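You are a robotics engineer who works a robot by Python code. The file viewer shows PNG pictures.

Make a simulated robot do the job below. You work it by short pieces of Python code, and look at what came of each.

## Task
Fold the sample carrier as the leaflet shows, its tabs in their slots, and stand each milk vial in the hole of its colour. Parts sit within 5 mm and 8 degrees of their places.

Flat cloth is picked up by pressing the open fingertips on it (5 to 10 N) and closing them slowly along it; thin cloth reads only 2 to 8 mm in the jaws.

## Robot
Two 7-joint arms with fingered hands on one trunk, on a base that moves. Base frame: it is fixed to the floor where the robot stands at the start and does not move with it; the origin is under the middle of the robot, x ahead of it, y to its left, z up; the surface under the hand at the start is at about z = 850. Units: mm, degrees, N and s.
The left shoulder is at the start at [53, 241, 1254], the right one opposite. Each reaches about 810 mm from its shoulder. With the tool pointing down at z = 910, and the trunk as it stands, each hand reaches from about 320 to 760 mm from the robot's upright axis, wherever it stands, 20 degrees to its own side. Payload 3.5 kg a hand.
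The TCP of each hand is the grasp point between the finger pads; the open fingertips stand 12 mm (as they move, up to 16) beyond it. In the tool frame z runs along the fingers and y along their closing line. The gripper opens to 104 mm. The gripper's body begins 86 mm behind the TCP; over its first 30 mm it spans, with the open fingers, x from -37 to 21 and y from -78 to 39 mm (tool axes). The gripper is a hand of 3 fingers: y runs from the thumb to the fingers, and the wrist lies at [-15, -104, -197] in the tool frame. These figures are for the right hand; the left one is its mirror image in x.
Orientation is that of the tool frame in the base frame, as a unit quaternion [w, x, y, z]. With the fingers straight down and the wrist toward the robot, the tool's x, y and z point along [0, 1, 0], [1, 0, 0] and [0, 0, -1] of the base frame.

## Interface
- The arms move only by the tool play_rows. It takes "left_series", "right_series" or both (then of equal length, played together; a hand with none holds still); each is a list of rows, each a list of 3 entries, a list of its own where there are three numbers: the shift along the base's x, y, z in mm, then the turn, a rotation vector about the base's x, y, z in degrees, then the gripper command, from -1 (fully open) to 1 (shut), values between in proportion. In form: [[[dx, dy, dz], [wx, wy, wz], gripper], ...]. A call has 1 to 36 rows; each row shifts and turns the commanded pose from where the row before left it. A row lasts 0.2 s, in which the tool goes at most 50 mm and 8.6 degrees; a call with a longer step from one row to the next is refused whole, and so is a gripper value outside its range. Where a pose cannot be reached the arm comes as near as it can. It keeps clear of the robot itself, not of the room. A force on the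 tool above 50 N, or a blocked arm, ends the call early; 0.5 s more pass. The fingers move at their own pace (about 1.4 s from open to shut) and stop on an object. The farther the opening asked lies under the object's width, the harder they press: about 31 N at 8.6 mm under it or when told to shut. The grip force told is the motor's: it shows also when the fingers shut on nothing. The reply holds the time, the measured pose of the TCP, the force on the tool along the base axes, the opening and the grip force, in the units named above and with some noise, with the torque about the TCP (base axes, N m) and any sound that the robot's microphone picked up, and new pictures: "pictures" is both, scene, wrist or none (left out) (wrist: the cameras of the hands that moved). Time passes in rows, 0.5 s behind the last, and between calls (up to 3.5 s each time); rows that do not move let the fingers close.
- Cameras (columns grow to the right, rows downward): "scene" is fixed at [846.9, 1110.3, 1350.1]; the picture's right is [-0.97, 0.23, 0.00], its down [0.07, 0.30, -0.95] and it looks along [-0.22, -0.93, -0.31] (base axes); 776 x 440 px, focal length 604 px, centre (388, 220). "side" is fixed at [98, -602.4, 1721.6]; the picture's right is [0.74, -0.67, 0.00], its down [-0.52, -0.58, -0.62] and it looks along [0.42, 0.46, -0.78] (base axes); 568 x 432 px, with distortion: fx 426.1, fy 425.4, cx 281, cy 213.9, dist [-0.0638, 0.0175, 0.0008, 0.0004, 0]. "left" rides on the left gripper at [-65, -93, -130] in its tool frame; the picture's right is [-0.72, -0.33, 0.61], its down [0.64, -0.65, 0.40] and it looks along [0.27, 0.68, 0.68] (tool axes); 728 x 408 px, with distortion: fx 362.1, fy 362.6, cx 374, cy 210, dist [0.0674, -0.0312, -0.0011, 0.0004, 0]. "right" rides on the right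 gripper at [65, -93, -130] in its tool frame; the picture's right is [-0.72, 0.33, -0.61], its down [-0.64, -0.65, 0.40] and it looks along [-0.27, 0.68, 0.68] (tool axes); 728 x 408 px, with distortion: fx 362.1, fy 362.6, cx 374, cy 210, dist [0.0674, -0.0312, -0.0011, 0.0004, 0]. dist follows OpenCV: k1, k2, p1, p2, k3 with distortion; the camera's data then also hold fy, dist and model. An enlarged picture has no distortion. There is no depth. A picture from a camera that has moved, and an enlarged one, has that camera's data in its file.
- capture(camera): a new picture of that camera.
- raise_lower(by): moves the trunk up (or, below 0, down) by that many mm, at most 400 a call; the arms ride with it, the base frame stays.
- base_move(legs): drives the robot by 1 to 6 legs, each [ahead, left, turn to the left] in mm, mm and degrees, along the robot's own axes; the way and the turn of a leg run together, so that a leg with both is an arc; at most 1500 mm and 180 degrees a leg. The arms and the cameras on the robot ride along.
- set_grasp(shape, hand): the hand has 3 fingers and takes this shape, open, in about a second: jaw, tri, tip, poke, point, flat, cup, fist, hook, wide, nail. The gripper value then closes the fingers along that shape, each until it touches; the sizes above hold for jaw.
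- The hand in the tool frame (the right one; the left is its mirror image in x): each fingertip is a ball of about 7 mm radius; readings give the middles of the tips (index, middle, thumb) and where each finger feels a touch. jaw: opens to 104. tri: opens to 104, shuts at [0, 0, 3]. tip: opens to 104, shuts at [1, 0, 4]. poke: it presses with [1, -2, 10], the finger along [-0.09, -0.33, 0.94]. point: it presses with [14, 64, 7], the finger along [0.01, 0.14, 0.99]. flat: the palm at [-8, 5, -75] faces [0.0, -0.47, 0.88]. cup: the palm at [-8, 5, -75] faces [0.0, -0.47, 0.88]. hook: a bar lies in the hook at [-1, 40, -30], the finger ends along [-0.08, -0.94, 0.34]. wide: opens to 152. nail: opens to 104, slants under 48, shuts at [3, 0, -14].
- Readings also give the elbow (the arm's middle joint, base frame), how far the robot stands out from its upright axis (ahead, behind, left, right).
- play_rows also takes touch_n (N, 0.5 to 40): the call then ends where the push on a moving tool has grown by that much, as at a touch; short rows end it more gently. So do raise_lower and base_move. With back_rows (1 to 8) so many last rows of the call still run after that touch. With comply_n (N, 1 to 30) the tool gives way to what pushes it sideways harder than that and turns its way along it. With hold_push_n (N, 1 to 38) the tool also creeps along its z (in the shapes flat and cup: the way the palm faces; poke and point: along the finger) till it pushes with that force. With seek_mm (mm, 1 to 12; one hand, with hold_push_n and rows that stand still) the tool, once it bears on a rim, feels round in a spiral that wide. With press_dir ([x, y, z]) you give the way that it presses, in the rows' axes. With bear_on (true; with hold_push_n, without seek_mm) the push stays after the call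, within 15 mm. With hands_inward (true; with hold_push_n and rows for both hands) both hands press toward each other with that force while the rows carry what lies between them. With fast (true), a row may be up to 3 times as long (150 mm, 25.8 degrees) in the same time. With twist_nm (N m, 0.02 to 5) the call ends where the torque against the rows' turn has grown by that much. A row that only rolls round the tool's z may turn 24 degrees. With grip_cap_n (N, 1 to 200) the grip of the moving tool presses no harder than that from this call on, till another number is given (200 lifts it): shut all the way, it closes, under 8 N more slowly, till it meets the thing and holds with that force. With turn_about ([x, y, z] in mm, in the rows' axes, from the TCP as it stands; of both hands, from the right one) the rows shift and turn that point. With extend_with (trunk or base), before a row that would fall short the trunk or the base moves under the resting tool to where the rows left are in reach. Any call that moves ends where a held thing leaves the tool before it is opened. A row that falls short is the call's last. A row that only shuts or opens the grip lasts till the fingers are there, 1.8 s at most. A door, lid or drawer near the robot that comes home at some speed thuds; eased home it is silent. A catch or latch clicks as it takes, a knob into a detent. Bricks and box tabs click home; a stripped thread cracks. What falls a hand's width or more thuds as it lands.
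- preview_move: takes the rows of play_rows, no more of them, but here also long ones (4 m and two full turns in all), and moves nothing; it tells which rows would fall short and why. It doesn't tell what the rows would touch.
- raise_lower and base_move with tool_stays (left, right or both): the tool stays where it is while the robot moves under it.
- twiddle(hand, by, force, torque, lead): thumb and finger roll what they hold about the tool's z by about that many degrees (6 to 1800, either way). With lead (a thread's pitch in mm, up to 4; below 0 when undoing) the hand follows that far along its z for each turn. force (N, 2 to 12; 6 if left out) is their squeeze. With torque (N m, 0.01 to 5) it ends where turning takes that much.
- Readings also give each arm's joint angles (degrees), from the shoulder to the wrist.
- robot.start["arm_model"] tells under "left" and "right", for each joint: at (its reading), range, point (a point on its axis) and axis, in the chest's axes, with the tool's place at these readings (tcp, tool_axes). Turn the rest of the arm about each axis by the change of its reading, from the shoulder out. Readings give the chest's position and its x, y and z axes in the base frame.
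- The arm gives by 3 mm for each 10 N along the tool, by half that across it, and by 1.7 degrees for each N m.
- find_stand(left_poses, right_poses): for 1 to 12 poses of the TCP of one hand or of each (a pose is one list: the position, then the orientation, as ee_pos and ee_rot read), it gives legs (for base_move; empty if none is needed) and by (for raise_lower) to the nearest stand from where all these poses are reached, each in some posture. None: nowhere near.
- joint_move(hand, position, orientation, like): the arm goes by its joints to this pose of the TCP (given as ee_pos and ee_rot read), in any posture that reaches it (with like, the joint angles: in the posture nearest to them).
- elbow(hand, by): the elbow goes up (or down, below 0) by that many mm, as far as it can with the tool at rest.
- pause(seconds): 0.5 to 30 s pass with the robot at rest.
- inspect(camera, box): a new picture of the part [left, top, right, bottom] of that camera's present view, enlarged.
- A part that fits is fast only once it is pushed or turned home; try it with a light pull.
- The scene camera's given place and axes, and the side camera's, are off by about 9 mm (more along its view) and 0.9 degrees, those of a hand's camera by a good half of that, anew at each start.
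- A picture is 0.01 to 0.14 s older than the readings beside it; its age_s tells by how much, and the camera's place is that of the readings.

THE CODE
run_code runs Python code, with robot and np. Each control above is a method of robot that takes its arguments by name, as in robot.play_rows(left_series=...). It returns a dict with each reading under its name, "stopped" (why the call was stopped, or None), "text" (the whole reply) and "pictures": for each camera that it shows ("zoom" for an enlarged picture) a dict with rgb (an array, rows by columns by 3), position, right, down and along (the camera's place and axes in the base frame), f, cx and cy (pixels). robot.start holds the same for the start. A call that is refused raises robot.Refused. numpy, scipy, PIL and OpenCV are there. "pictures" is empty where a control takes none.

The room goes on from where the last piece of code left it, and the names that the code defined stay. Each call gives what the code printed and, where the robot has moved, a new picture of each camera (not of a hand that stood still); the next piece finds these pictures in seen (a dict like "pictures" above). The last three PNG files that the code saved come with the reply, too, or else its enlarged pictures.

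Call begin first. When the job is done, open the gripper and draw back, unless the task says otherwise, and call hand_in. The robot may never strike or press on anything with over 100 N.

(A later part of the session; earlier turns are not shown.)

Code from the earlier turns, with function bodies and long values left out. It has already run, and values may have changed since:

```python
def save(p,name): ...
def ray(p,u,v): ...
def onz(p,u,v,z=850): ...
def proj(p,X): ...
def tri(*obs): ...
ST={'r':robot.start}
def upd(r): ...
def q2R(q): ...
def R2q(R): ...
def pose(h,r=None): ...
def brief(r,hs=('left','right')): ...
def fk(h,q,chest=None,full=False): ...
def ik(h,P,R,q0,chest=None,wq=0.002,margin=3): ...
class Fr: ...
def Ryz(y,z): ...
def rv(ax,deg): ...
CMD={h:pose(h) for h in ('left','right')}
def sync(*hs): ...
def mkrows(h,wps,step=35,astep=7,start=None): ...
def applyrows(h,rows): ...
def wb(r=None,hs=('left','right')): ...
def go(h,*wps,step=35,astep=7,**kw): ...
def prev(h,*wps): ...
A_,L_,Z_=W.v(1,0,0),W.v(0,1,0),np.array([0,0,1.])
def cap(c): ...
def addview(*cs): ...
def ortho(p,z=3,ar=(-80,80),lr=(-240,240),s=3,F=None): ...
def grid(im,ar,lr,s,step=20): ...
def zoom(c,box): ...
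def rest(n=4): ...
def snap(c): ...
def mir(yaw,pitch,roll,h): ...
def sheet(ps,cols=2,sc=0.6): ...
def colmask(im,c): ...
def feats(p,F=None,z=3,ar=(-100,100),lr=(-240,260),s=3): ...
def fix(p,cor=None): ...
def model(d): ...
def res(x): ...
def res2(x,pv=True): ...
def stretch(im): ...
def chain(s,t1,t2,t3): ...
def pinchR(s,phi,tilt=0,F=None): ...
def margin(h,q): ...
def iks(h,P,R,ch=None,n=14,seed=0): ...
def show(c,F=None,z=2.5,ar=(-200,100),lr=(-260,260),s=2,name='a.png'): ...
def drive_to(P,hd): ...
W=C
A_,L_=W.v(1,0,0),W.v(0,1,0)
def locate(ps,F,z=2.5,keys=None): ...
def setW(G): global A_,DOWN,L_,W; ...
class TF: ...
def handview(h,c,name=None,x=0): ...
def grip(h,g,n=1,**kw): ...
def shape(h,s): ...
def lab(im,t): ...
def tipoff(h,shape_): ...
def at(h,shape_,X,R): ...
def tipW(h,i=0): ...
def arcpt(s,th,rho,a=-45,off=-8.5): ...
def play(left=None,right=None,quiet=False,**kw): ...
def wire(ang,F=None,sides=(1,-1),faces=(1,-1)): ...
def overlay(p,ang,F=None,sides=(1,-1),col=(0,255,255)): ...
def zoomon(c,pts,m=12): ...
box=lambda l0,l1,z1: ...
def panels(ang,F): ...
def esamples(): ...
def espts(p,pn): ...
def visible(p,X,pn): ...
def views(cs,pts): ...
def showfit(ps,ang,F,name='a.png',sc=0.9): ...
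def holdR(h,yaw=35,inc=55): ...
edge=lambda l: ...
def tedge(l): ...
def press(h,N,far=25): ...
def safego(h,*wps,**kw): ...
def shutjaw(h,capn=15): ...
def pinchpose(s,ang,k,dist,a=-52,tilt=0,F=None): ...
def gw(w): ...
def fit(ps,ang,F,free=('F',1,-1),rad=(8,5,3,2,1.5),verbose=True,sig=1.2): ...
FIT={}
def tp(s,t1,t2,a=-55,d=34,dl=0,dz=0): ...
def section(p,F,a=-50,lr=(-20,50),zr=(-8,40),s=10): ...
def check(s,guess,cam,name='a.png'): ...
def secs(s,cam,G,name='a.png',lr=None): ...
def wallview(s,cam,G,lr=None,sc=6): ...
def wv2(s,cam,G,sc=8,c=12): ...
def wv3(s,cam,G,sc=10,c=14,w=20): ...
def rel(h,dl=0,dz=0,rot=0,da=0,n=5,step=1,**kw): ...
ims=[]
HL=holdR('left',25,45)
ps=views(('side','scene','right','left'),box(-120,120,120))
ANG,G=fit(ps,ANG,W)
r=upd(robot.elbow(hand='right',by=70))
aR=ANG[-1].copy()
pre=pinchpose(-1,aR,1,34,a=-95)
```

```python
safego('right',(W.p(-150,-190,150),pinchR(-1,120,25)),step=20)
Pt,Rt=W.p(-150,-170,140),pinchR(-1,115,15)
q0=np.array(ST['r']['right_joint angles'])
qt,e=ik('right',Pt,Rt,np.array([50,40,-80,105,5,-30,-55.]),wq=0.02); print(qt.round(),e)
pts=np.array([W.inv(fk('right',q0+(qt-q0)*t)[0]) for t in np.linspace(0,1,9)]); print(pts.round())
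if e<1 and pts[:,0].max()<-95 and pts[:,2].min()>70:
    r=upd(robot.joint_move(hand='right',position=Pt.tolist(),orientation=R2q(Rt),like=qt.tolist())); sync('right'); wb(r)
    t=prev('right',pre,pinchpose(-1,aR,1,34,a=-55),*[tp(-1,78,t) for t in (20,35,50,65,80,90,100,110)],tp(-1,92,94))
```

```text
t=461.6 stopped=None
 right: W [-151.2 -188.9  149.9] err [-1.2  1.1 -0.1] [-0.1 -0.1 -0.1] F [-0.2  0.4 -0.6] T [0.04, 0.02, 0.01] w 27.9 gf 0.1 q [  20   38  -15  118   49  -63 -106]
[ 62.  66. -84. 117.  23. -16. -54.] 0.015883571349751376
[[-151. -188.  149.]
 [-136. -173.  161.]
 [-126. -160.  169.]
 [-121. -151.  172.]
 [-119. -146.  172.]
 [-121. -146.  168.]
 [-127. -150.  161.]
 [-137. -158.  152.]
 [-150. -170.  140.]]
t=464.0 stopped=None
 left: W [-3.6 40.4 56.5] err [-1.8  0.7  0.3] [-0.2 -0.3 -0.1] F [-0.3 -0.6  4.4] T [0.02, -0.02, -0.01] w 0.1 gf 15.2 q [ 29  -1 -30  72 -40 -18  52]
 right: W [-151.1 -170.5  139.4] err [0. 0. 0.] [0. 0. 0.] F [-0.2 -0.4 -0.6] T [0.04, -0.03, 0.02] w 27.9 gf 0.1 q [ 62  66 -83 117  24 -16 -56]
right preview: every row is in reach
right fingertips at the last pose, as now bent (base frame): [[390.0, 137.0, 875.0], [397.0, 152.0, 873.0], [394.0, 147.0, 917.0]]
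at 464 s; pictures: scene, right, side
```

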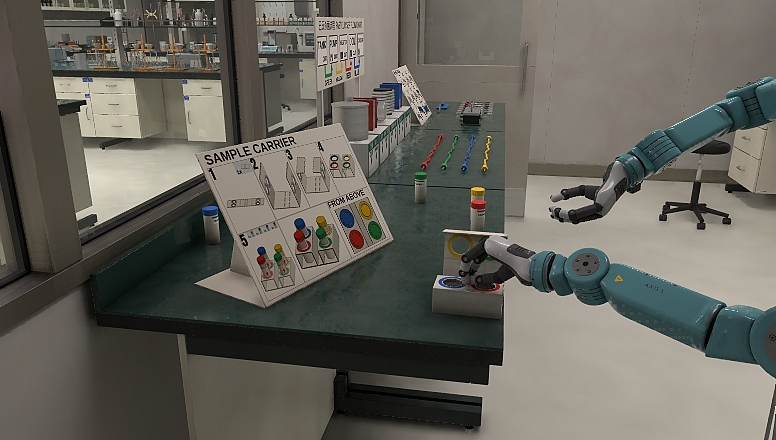

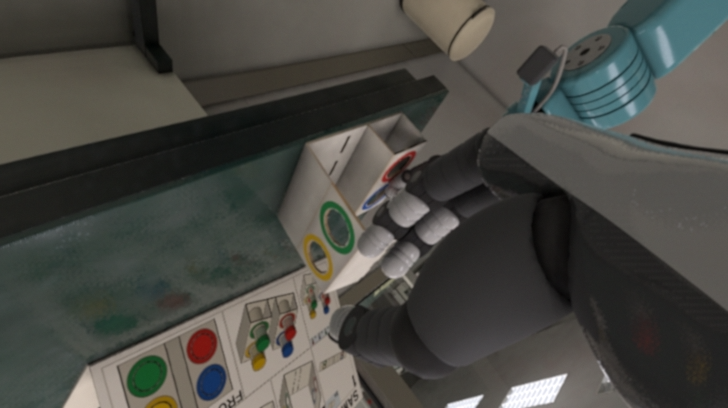

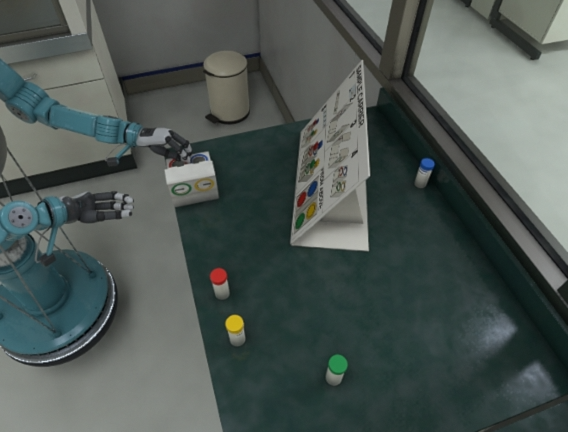

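```python
ps=views(('side','scene','right','left'),box(-120,120,120))
ANG,G=fit(ps,ANG,W); setW(G); aR=ANG[-1].copy()
go('right',pinchpose(-1,aR,1,32,a=-95),step=20,quiet=True)
go('right',pinchpose(-1,aR,1,32,a=-55),(None,None,None,2),step=8)
r=grip('right',gw(14),2,quiet=True); r=grip('right',1,3,grip_cap_n=16); print(r['right_fingertips'],r.get('right_touch'))
if r.get('right_touch') and all(t is not None for t in r['right_touch']):
    r=go('right',*[tp(-1,t1,t,d=32,dz=0) for t1,t in ((80,20),(79,35),(78,50))],(None,None,None,4),step=4,astep=3)
    print(r['right_fingertips'],r.get('right_touch'),W.iv(r['left_force']))
    if np.linalg.norm(r['right_force'])<9:
        r=go('right',*[tp(-1,t1,t,d=32,dz=0) for t1,t in ((77,65),(76,80),(75,92))],(None,None,None,4),step=4,astep=3)
        print(r['right_fingertips'],r.get('right_touch'),W.iv(r['left_force']))
ps=views(('side','scene','right','left'),box(-120,120,120))
a_,G=fit(ps,{1:ANG[1],-1:(76,85,83)},W,rad=(12,8,5,3,2,1.5))
showfit(FIT['ps'],a_,G)
```

```text
fit: shift [-0.3  0.4] turn 0.01 L [93.5 86.3 93.8] R [81.1  2.9 82.4] n [104, 33, 253, 43, 47, 299, 131] med 0.24 tipL [12.6  0.9] tipR [-38.6 114. ] offs [[-0.9, 2.5, -0.8], [-0.9, -2.5, 0.3], [2.6, 1.6, -3.1], [-0.8, -1.6, 0.4]]
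t=467.3 stopped=None
 right: W [-53.3 -79.4  79.1] err [1.7 1.  1.6] [ 0.  -0.1  0.2] F [-0.2 -0.4  0.6] T [0.0, 0.02, -0.01] w 27.9 gf 0.1 q [ 35  30 -53  73   5  23 -49]
t=470.4 stopped=None
 right: W [-53.1 -79.7  79.5] err [1.9 0.7 2. ] [-0.1  0.1  0.1] F [0.8 0.4 0.3] T [0.05, -0.01, 0.03] w 0.0 gf 16.8 q [ 35  30 -53  73   5  23 -49]
[[7.3, 5.3, 4.2], [-11.0, 5.0, 4.3], [0.8, -7.4, 2.8]] [[7.1, 1.0, 4.0], [-11.6, 1.0, 4.3], [-0.9, -1.6, 3.4]]
t=474.5 stopped=None
 right: W [-54.  -57.   73.2] err [1.  2.7 2.7] [-0.1 -0.3  0.5] F [-0.4  2.   3.9] T [0.06, -0.05, 0.01] w 0.0 gf 16.3 q [ 54  35 -80  88  -4 -15 -57]
[[9.1, 5.2, 3.9], [-9.7, 3.9, 2.2], [1.2, -7.1, 2.9]] [[8.3, 1.1, 4.3], [-10.3, 0.0, 3.0], [1.1, -3.3, 2.7]] [-0.6 -1.2  4.2]
t=478.2 stopped=None
 right: W [-54.2 -49.2  52.2] err [0.8 1.3 0.3] [ 0.1 -0.3  0.3] F [0.8 1.2 1.1] T [0.13, 0.01, 0.06] w 0.0 gf 16.7 q [  69   26 -101   89    4  -46  -77]
[[11.6, 3.8, 3.1], [-10.2, 3.9, 3.9], [2.9, -8.4, 2.8]] [[11.2, 0.4, 4.6], [-10.0, -0.7, 4.1], [2.6, -3.6, 3.6]] [-0.6 -2.   3.3]
fit: shift [-2.1 -7.5] turn 0.78 L [92.8 87.3 86.3] R [81.8 82.6 83.9] n [34, 26, 262, 25, 30, 182, 37] med 0.20 tipL [7.4 0.7] tipR [-4.1 19. ] offs [[-1.7, 2.7, -1.0], [-1.7, -2.1, 0.4], [0.2, 0.5, -0.2], [3.2, -1.1, -1.5]]
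at 478 s; pictures: scene, right, side, a.png
```

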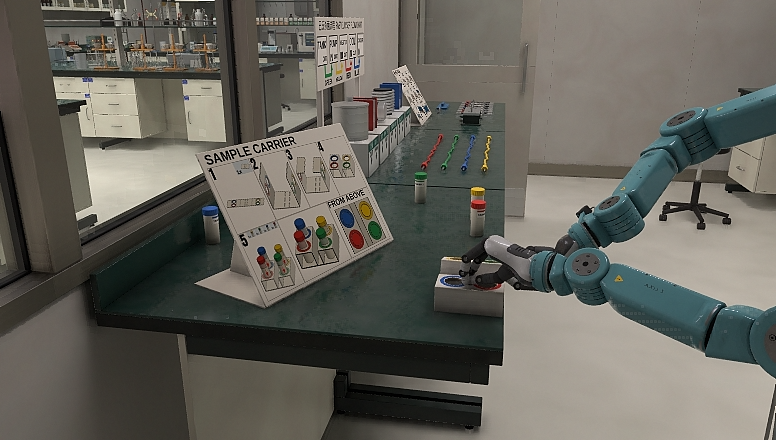

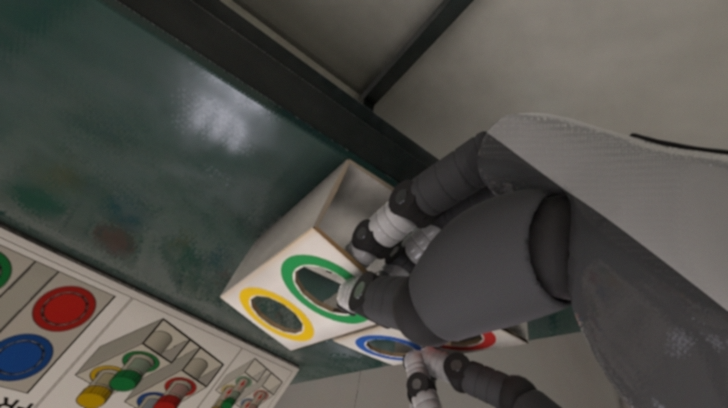

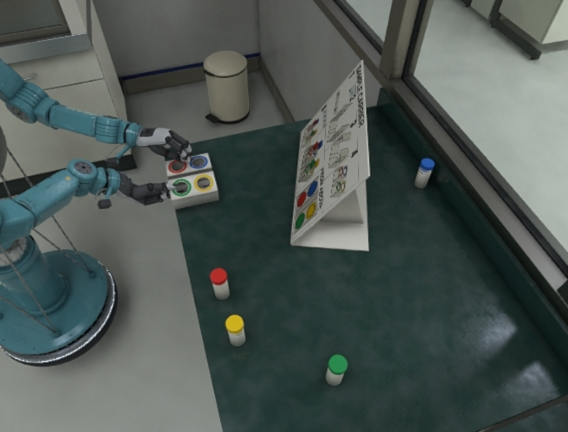

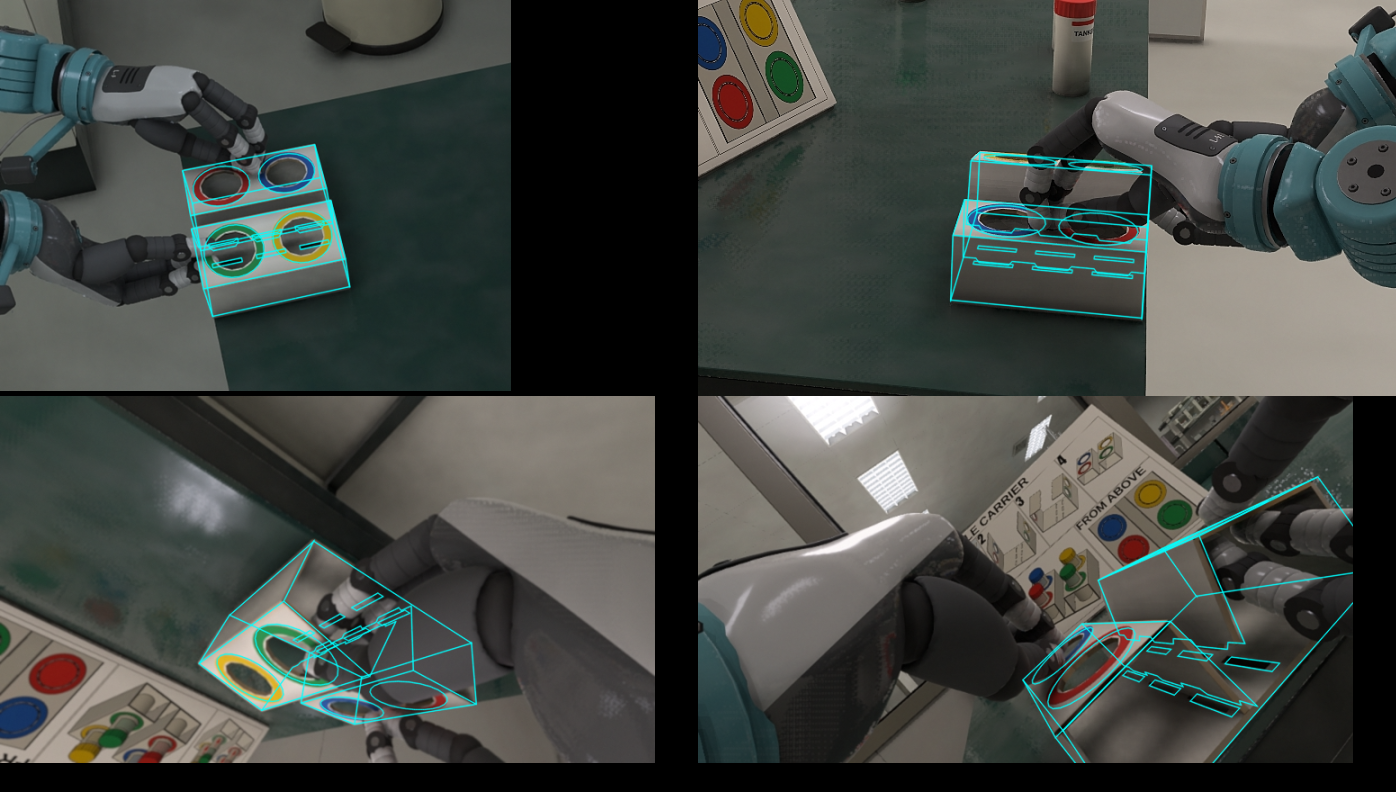

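```python
setW(G); print([round(tedge(l),1) for l in (70,0,-70)],W.inv(pose('right')[0]),W.inv(pose('left')[0]))
for i in range(3):
    r=go('left',(CMD['left'][0]-1.3*Z_,None,None,2),(None,None,None,5))
    if r['left_force'][2]>7.5: break
print(r['left_fingertips'])
r=go('right',tp(-1,75,94,d=32,dz=0,a=-53),tp(-1,73,103,d=32,dz=0,a=-53),(None,None,None,4),step=2,astep=2)
ps=views(('side','scene','right','left'),box(-120,120,120))
a_,G=fit(ps,{1:ANG[1],-1:(76,96,83)},W,rad=(8,5,3,2,1.5))
save(wv3(-1,'left',G,c=12,w=28),'a.png'); print(r['right_fingertips'],W.iv(r['left_force']))
```

```text
[np.float64(-59.6), np.float64(-58.5), np.float64(-57.3)] [-52.7 -41.   52.2] [-0.5 48.3 55.9]
t=479.7 stopped=None
 left: W [-0.6 47.9 55.5] err [-1.9  1.1  0.6] [-0.3 -0.3 -0. ] F [-1.2  0.3  4.6] T [-0.02, 0.01, 0.01] w 0.1 gf 15.3 q [ 29  -1 -30  72 -41 -18  52]
t=481.2 stopped=None
 left: W [-0.5 47.9 56.6] err [-1.9  1.1  3. ] [-0.3 -0.4 -0.1] F [-1.6  0.6  6.3] T [-0.03, 0.02, 0.0] w 0.1 gf 15.5 q [ 29  -1 -30  72 -41 -17  53]
t=482.7 stopped=None
 left: W [-0.5 47.8 56.2] err [-1.8  1.   3.9] [-0.3 -0.5 -0.2] F [-1.7  0.2  7.8] T [-0.02, 0.01, -0.01] w 0.1 gf 14.8 q [ 29  -2 -30  71 -42 -17  53]
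[[-3.7, 4.1, 5.2], [10.8, 1.7, 2.3], [0.4, -1.1, 1.0]]
t=485.4 stopped=None
 right: W [-52.4 -46.   49.3] err [0.6 5.2 2.8] [0.2 0.1 0.2] F [ 1.2  3.3 -0.3] T [0.12, 0.01, 0.04] w 0.0 gf 16.3 q [  71   24 -104   88    6  -50  -83]
fit: shift [ 0.9 -3.2] turn 0.58 L [92.6 87.9 91.7] R [77.3 92.7 80.7] n [49, 36, 280, 27, 31, 224, 30] med 0.19 tipL [12.2  0.2] tipR [-8.1 12.1] offs [[-1.6, 2.4, -1.3], [-1.8, -2.5, 0.1], [0.7, 1.4, -1.5], [2.8, -1.3, -1.1]]
[[8.5, 4.8, 4.0], [-10.2, 3.9, 3.9], [2.4, -8.2, 3.0]] [-0.7 -2.   7.9]
at 485 s; pictures: scene, right, side, a.png
```

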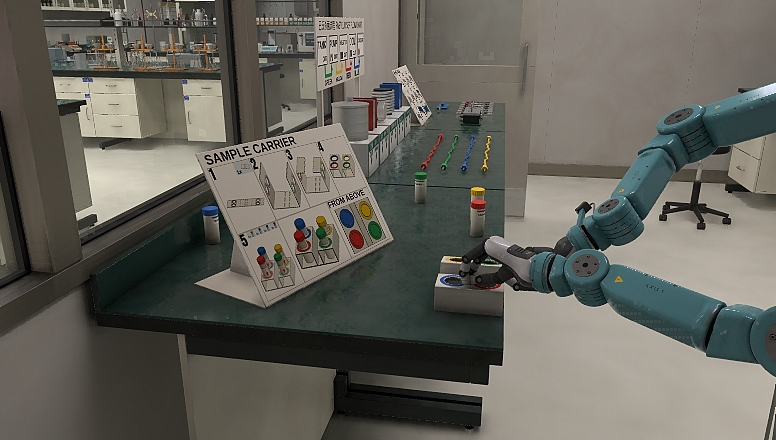

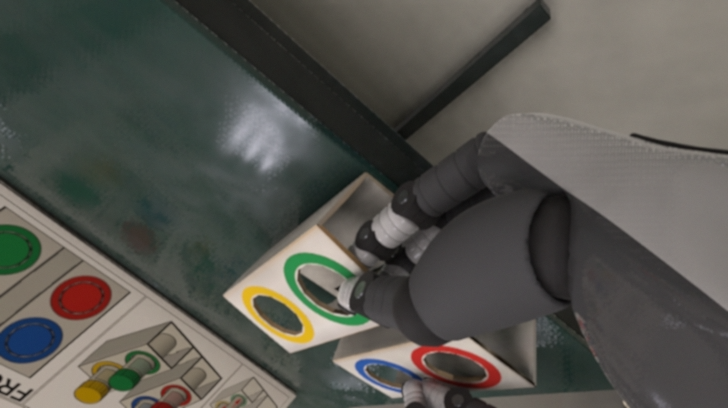

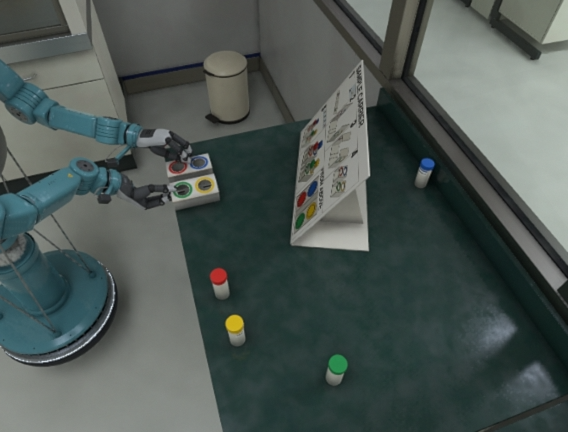

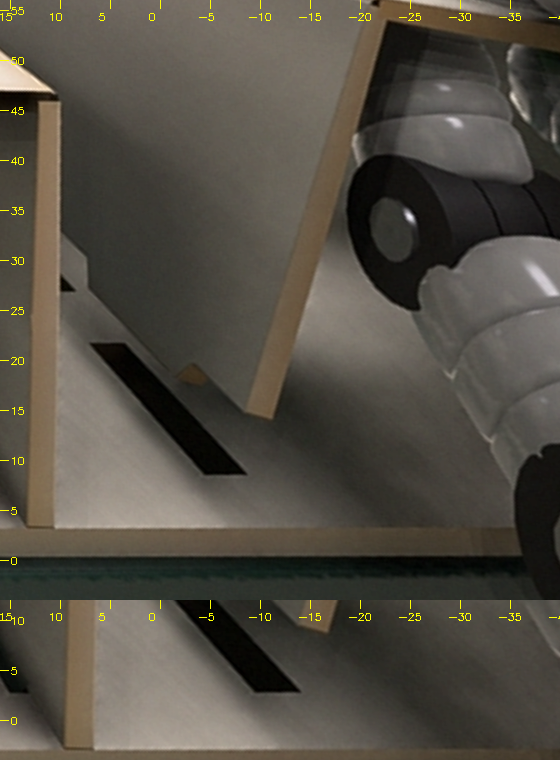

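```python
setW(G)
r=go('left',(CMD['left'][0]-1.8*Z_,None,None,2),(None,None,None,4)); print(r['left_fingertips'])
r=rel('right',dl=-2.5,dz=-2.2,rot=4.5)
ims=[wv3(-1,'left',W,c=12,w=28)]
save(sheet(ims,1,1),'a.png'); print(r['right_fingertips'],r.get('right_touch'),W.iv(r['left_force']))
```

```text
t=486.7 stopped=None
 left: W [-0.8 48.8 54.4] err [-1.6 -1.2  3.9] [-0.5 -0.5 -0.3] F [-2.6 -0.2  9.4] T [-0.02, -0.01, -0.02] w 0.1 gf 14.7 q [ 29  -1 -31  71 -44 -17  56]
[[-4.4, 6.4, 5.6], [10.8, 1.7, 2.3], [1.4, 0.0, -0.1]]
t=488.6 stopped=None
 right: W [-53.3 -46.5  45.2] err [1.1 3.5 0.9] [ 0.5 -0.   0.3] F [2.1 3.7 0.5] T [0.1, 0.05, 0.04] w 0.0 gf 15.9 q [  71   23 -106   87    6  -53  -84]
[[8.5, 4.8, 4.0], [-10.2, 3.9, 3.9], [2.4, -8.2, 3.0]] [[9.7, 0.9, 3.8], [-10.9, -2.3, 3.7], [2.5, -2.8, 3.2]] [-1.6 -1.4  9. ]
at 489 s; pictures: scene, right, side, a.png
```

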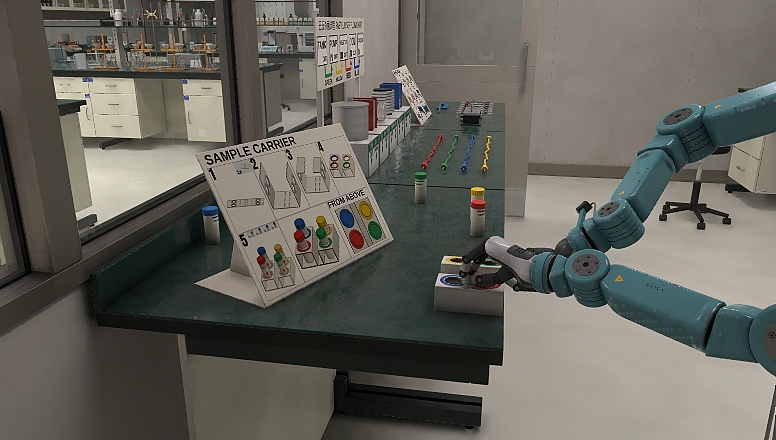

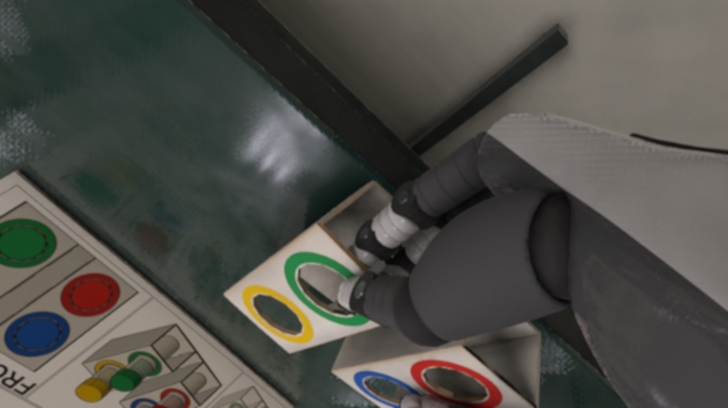

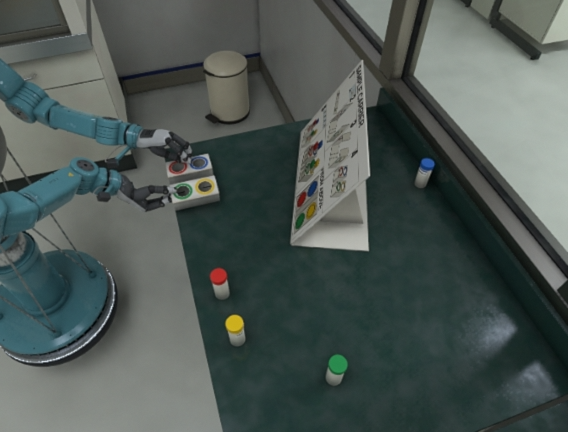

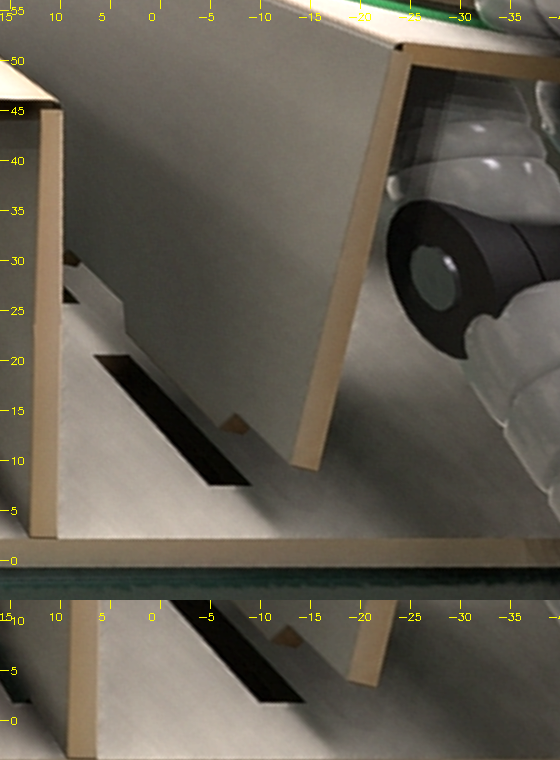

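```python
ims=[]
for dl,dz,rot in ((-0.3,-1.8,3),(0,-1.5,0.5),(0.5,-1.2,0)):
    r=rel('right',dl=dl,dz=dz,rot=rot); ims.append(wv3(-1,'left',W,c=12,w=20))
    if 'heard' in r['text'] or r['right_force'][2]>3.8: break
save(sheet(ims,3,1),'a.png'); print(r['right_fingertips'],r.get('right_touch'),W.iv(r['left_force']))
```

```text
t=490.1 stopped=None
 right: W [-52.4 -46.9  44.5] err [2.  3.4 2. ] [ 0.5 -0.3  0.2] F [2.4 3.2 0.3] T [0.09, 0.01, 0.03] w 0.0 gf 16.0 q [  71   22 -107   86    5  -55  -86]
t=491.6 stopped=None
 right: W [-52.2 -47.   44.2] err [2.2 3.3 3.2] [0.5 0.  0.5] F [0.3 2.5 2.5] T [0.08, -0.02, 0.02] w 0.0 gf 15.5 q [  71   22 -107   86    6  -55  -86]
t=493.1 stopped=None
 right: W [-52.2 -46.9  44. ] err [2.2 2.9 4.2] [ 0.4 -0.1  0.3] F [1.3 1.7 4.3] T [0.12, 0.01, 0.03] w 0.0 gf 16.5 q [  71   22 -107   86    5  -55  -86]
[[9.4, 4.1, 4.1], [-10.1, 3.0, 4.8], [1.4, -9.3, 3.4]] [[9.8, 0.1, 3.9], [-9.6, -2.5, 3.1], [1.6, -3.6, 2.7]] [ 0.  -3.1  7.6]
at 493 s; pictures: scene, right, side, a.png
```

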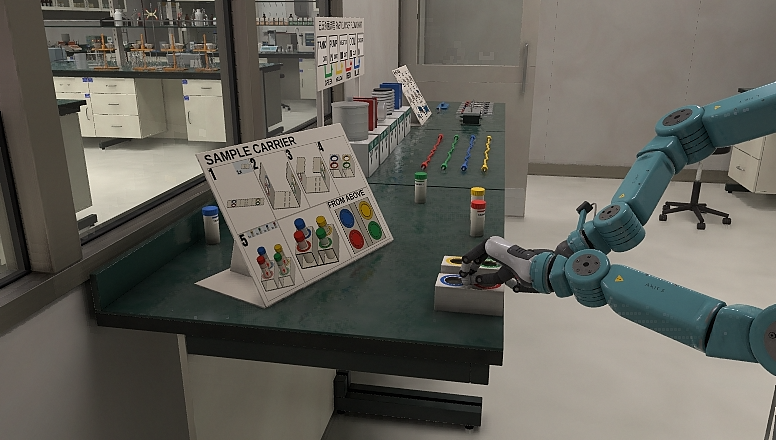

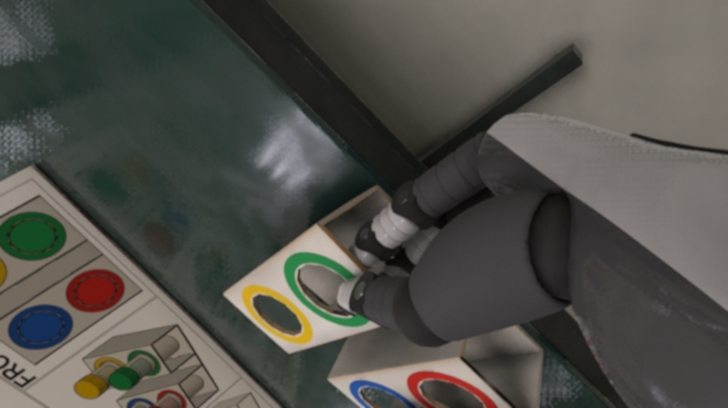

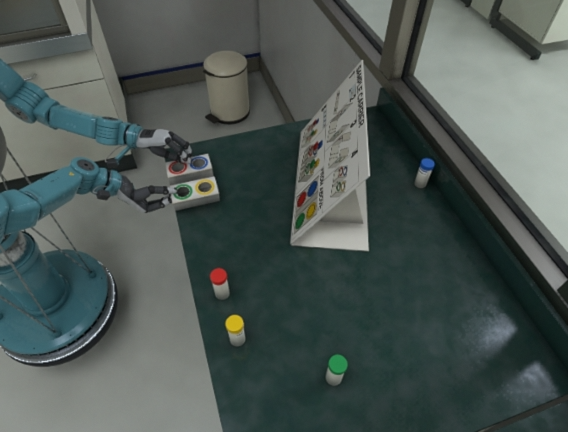

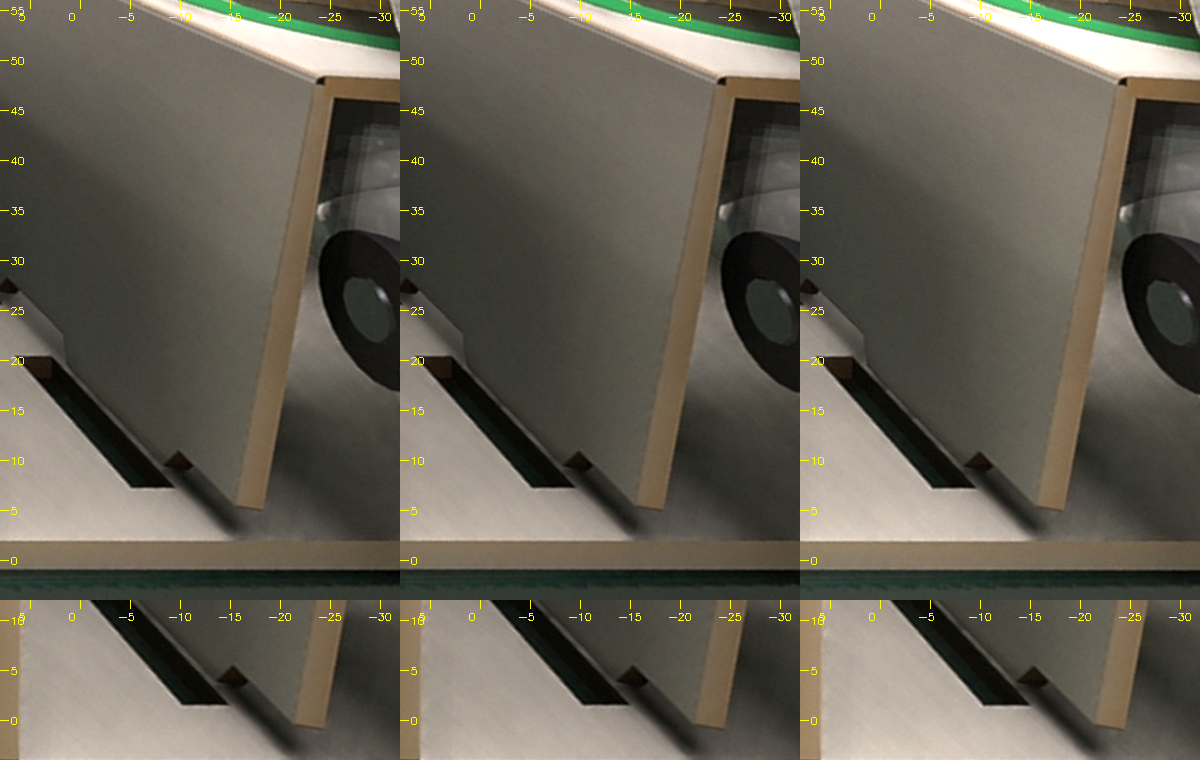

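```python
ims=[]
for dl,dz,rot in ((4,0.3,0),(4,0.4,0),(3.5,0.2,0)):
    r=rel('right',dl=dl,dz=dz,rot=rot); ims.append(wv3(-1,'left',W,c=8,w=22))
    if 'heard' in r['text']: break
save(sheet(ims,3,1),'a.png'); print(r['right_fingertips'],r.get('right_touch'),W.iv(r['left_force']))
```

```text
t=495.2 stopped=None
 right: W [-52.1 -46.4  44.3] err [ 2.3 -0.6  4.2] [ 0.3 -0.1  0. ] F [-0.2 -1.2  4.1] T [0.08, -0.01, -0.02] w 0.0 gf 16.2 q [  71   22 -107   86    6  -56  -86]
t=497.3 stopped=None
 right: W [-54.1 -43.4  43.9] err [ 0.3 -1.6  3.4] [ 0.3 -0.1 -0.1] F [-1.3 -2.9  4.4] T [0.07, -0.01, -0.01] w 0.0 gf 15.7 q [  71   21 -107   85    6  -56  -86]
t=499.2 stopped=None
 right: W [-53.5 -39.5  44.1] err [ 0.9 -1.2  3.4] [ 0.3 -0.1  0. ] F [-0.8 -2.8  4. ] T [0.04, -0.0, -0.04] w 0.0 gf 16.4 q [  71   21 -106   85    6  -56  -86]
[[7.7, 4.2, 3.7], [-10.3, 3.2, 3.0], [2.2, -8.3, 2.8]] [[8.7, 0.2, 3.8], [-10.2, -2.2, 2.3], [0.7, -4.2, 3.3]] [-0.7 -1.   7.3]
at 499 s; pictures: scene, right, side, a.png
```

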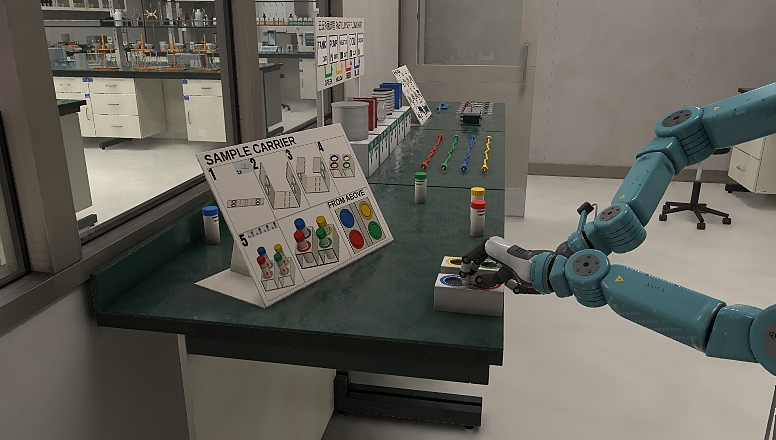

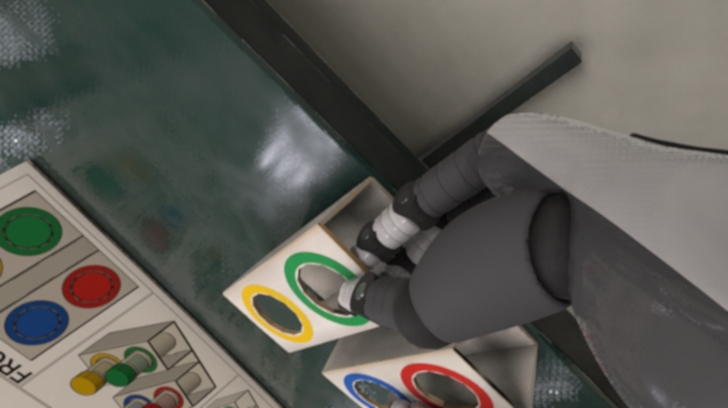

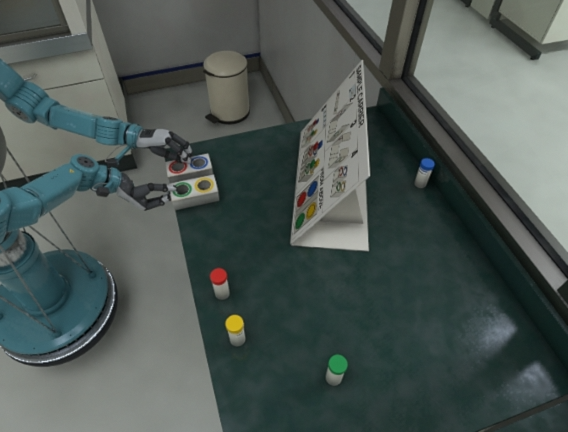

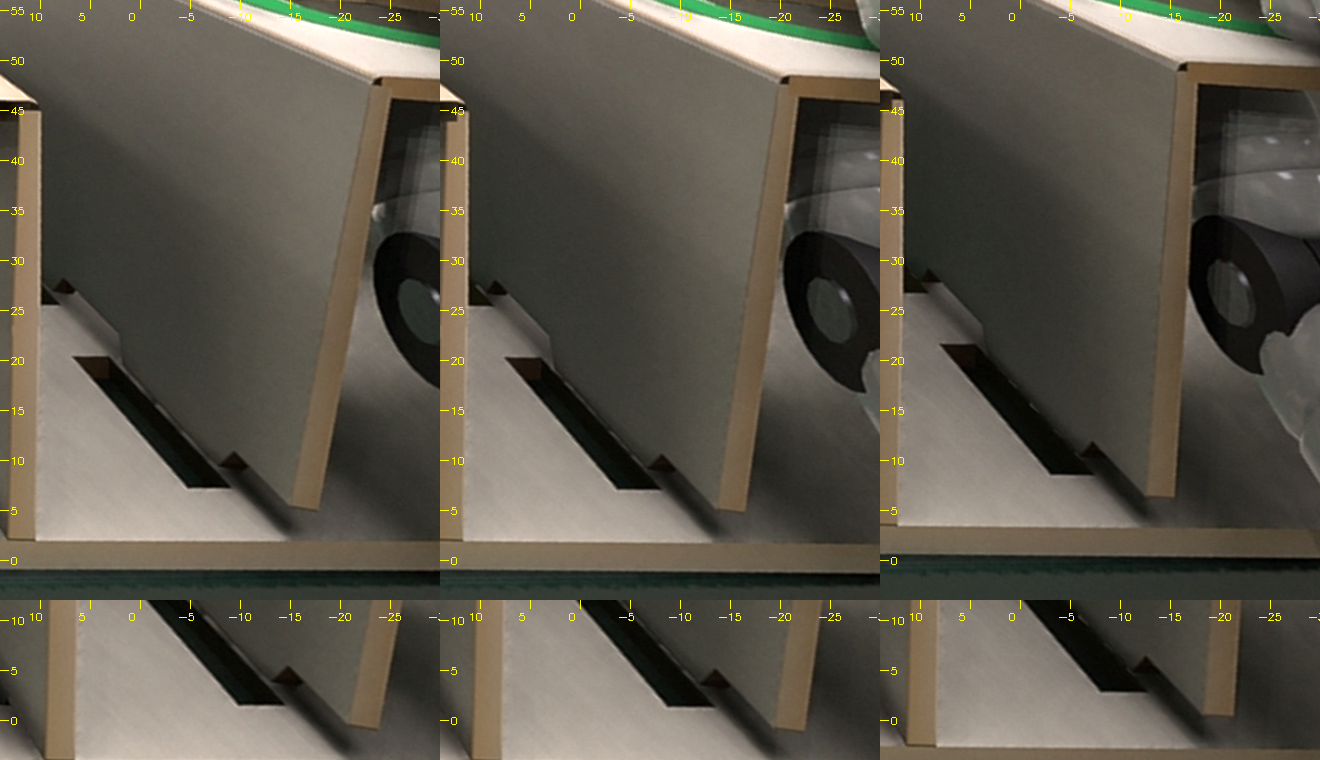

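```python
ims=[]
for dl,dz,rot in ((3,0,0),(2.5,0,0)):
    r=rel('right',dl=dl,dz=dz,rot=rot); ims.append(wv3(-1,'left',W,c=5,w=22))
    if 'heard' in r['text']: break
save(sheet(ims,2,1),'a.png'); print(r['right_fingertips'],r.get('right_touch'),W.iv(r['left_force']))
```

```text
t=500.9 stopped=None
 right: W [-53.7 -35.7  44.1] err [ 0.7 -0.4  3.4] [ 0.3 -0.1 -0.2] F [-1.4 -2.   4.6] T [0.09, 0.01, -0.01] w 0.0 gf 16.2 q [  71   20 -106   85    6  -57  -86]
t=502.6 stopped=None
 right: W [-53.4 -33.6  44.8] err [ 1.  -0.8  4.1] [ 0.3 -0.1 -0.2] F [-1.  -2.3  3.9] T [0.08, -0.01, 0.0] w 0.0 gf 15.7 q [  71   20 -106   85    6  -57  -86]
[[7.7, 4.2, 3.7], [-10.8, 4.1, 3.2], [2.2, -8.3, 2.8]] [[9.1, 0.4, 3.1], [-9.8, -1.5, 2.7], [0.5, -3.9, 2.7]] [-0.1 -0.   8. ]
at 503 s; pictures: scene, right, side, a.png
```

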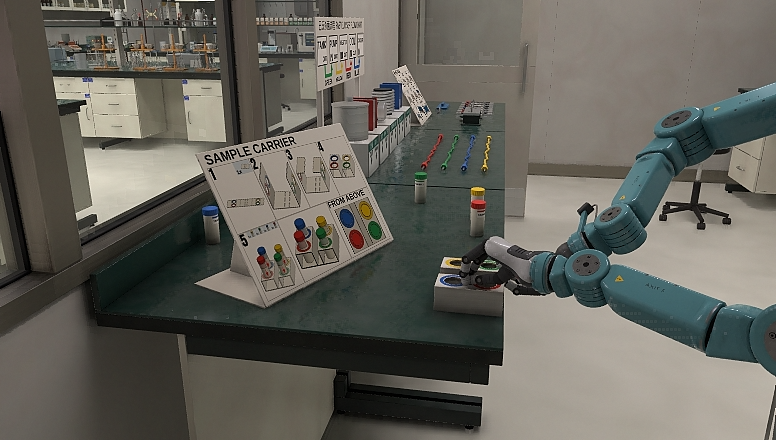

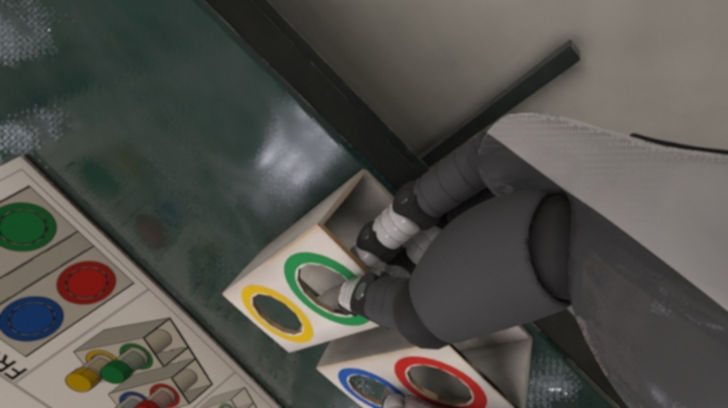

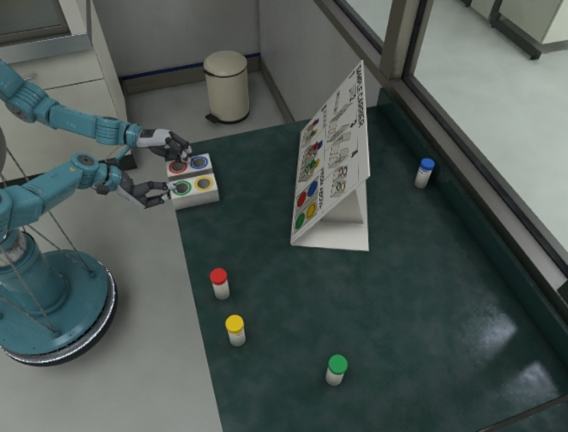

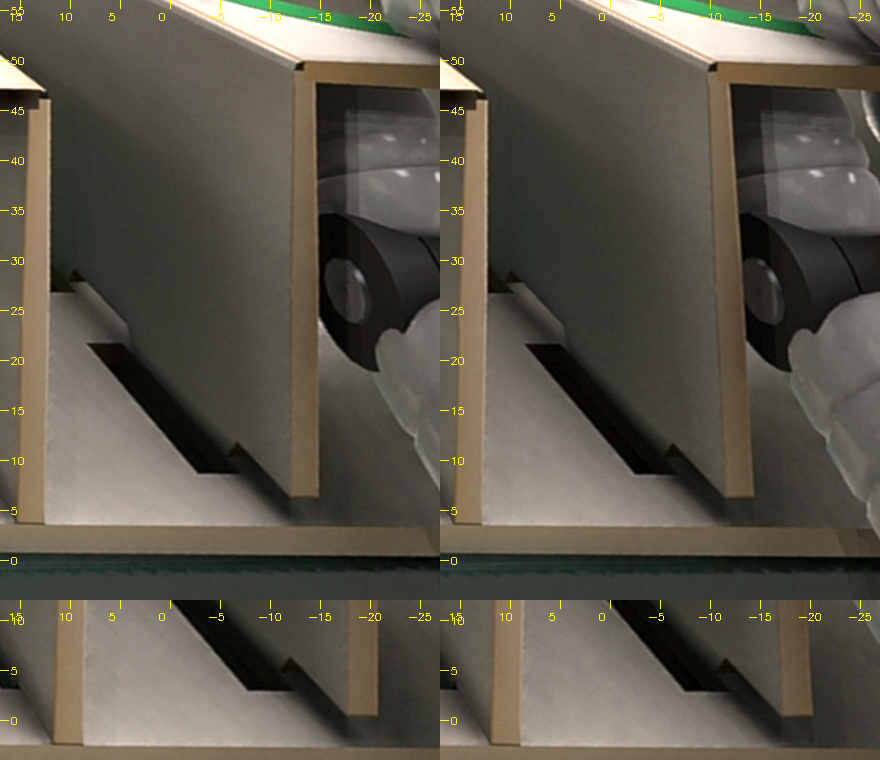

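```python
ims=[]
for dl,dz in ((-0.3,1.0),(-0.2,0.8),(0,0.7)):
    r=rel('right',dl=dl,dz=dz); ims.append(wv3(-1,'left',W,c=4,w=20))
    if 'heard' in r['text'] or r['right_force'][2]<1.0: break
save(sheet(ims,3,1),'a.png'); print(r['right_fingertips'],W.iv(r['left_force']))
```

```text
t=504.1 stopped=None
 right: W [-53.3 -33.4  44.8] err [ 1.1 -0.3  3.1] [ 0.3 -0.1 -0.2] F [-1.2 -2.6  3.4] T [0.04, 0.02, -0.01] w 0.0 gf 16.6 q [  71   20 -106   85    6  -57  -86]
t=505.4 stopped=None
 right: W [-53.8 -32.6  43.7] err [0.6 0.7 1.2] [0.5 0.1 0.1] F [ 1.4 -3.2  2.8] T [0.11, -0.0, -0.02] w 0.0 gf 15.9 q [  71   20 -106   85    6  -57  -86]
t=507.1 stopped=None
 right: W [-53.7 -33.7  45. ] err [ 0.7 -0.4  1.8] [0.1 0.1 0.1] F [-0.8 -0.9 -0.3] T [0.06, 0.02, -0.03] w 0.0 gf 15.8 q [  71   20 -106   85    6  -57  -87]
[[8.2, 5.4, 4.8], [-10.8, 4.1, 3.2], [2.6, -8.7, 2.4]] [-0.3  2.   8.1]
at 507 s; pictures: scene, side, a.png
```

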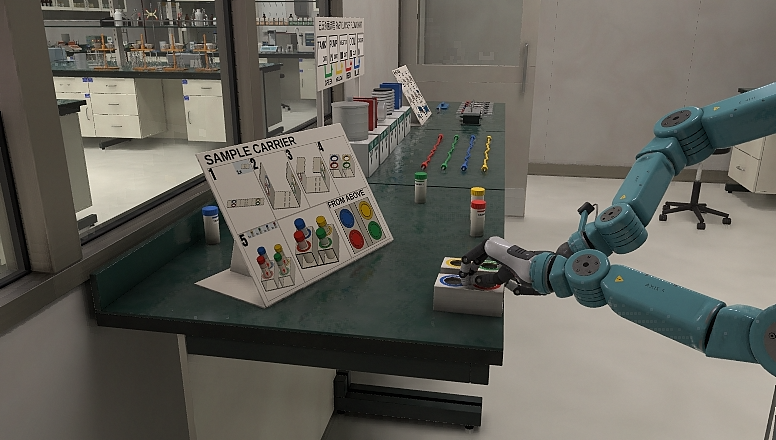

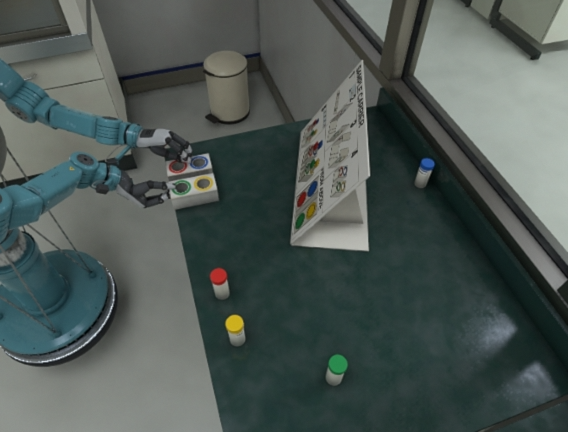

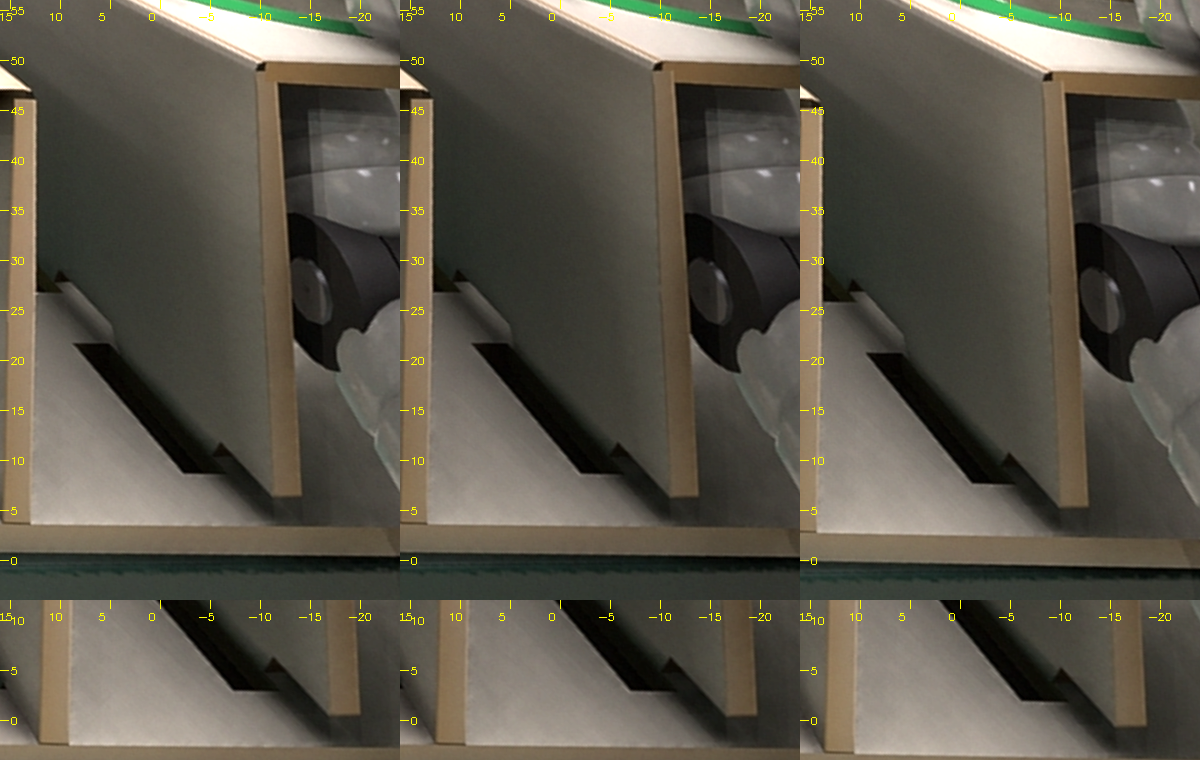

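```python
ims=[]
r=rel('right',dl=0,dz=0.6); ims.append(wv3(-1,'left',W,c=3,w=22))
save(sheet(ims,1,1),'a.png'); print(r['right_fingertips'],W.iv(r['left_force']))
```

```text
t=508.4 stopped=None
 right: W [-53.3 -33.7  45.3] err [ 1.1 -0.3  1.5] [0.1 0.1 0.1] F [-0.3 -0.6  0.2] T [0.07, -0.0, -0.04] w 0.0 gf 15.6 q [  71   20 -106   85    6  -57  -87]
[[8.2, 5.4, 4.8], [-11.0, 3.4, 4.2], [2.6, -8.7, 2.4]] [-0.1  0.3  7.5]
at 508 s; pictures: scene, side, a.png
```

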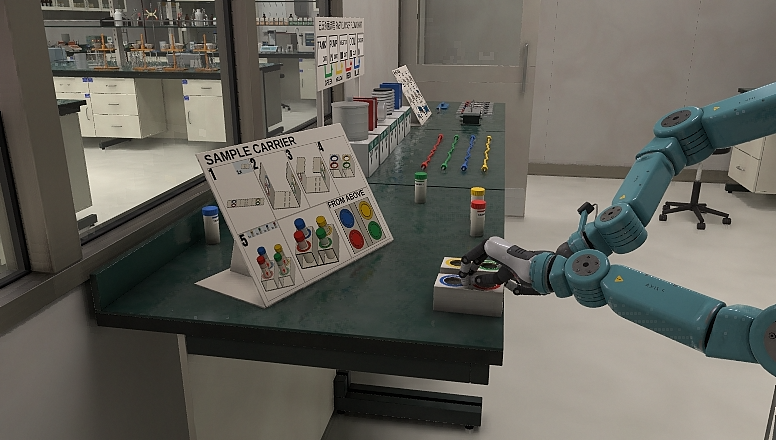

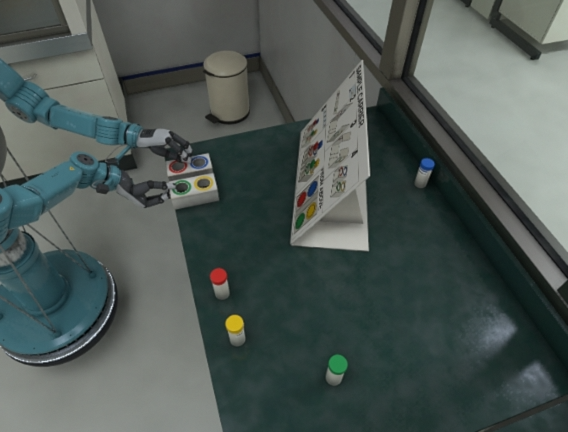

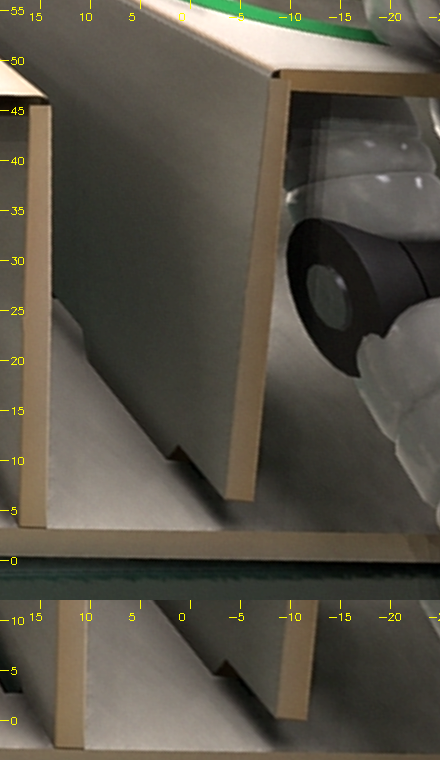

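```python
ims=[]
r=rel('right',dz=2.0,rot=-2,n=2)
r=rel('right',dl=-11,dz=-0.8,n=3); ims.append(wv3(-1,'left',W,c=6,w=21))
save(sheet(ims,1,1),'a.png'); print(r['right_fingertips'],W.iv(r['left_force']))
```

```text
t=509.3 stopped=None
 right: W [-53.8 -32.4  46.2] err [0.6 0.9 0.4] [ 0.2  0.  -0.1] F [-1.3 -0.8  0. ] T [0.05, 0.03, -0.04] w 0.0 gf 15.9 q [  71   21 -106   86    6  -56  -86]
t=512.4 stopped=None
 right: W [-53.3 -38.8  46.3] err [1.2 5.5 1.3] [ 0.2 -0.1  0.1] F [1.1 2.8 0.8] T [0.08, 0.02, 0.01] w 0.0 gf 15.9 q [  71   22 -106   86    6  -55  -86]
[[8.2, 5.4, 4.8], [-11.0, 3.4, 4.2], [1.1, -6.6, 2.0]] [-0.5 -1.6  9. ]
at 512 s; pictures: scene, right, side, a.png
```

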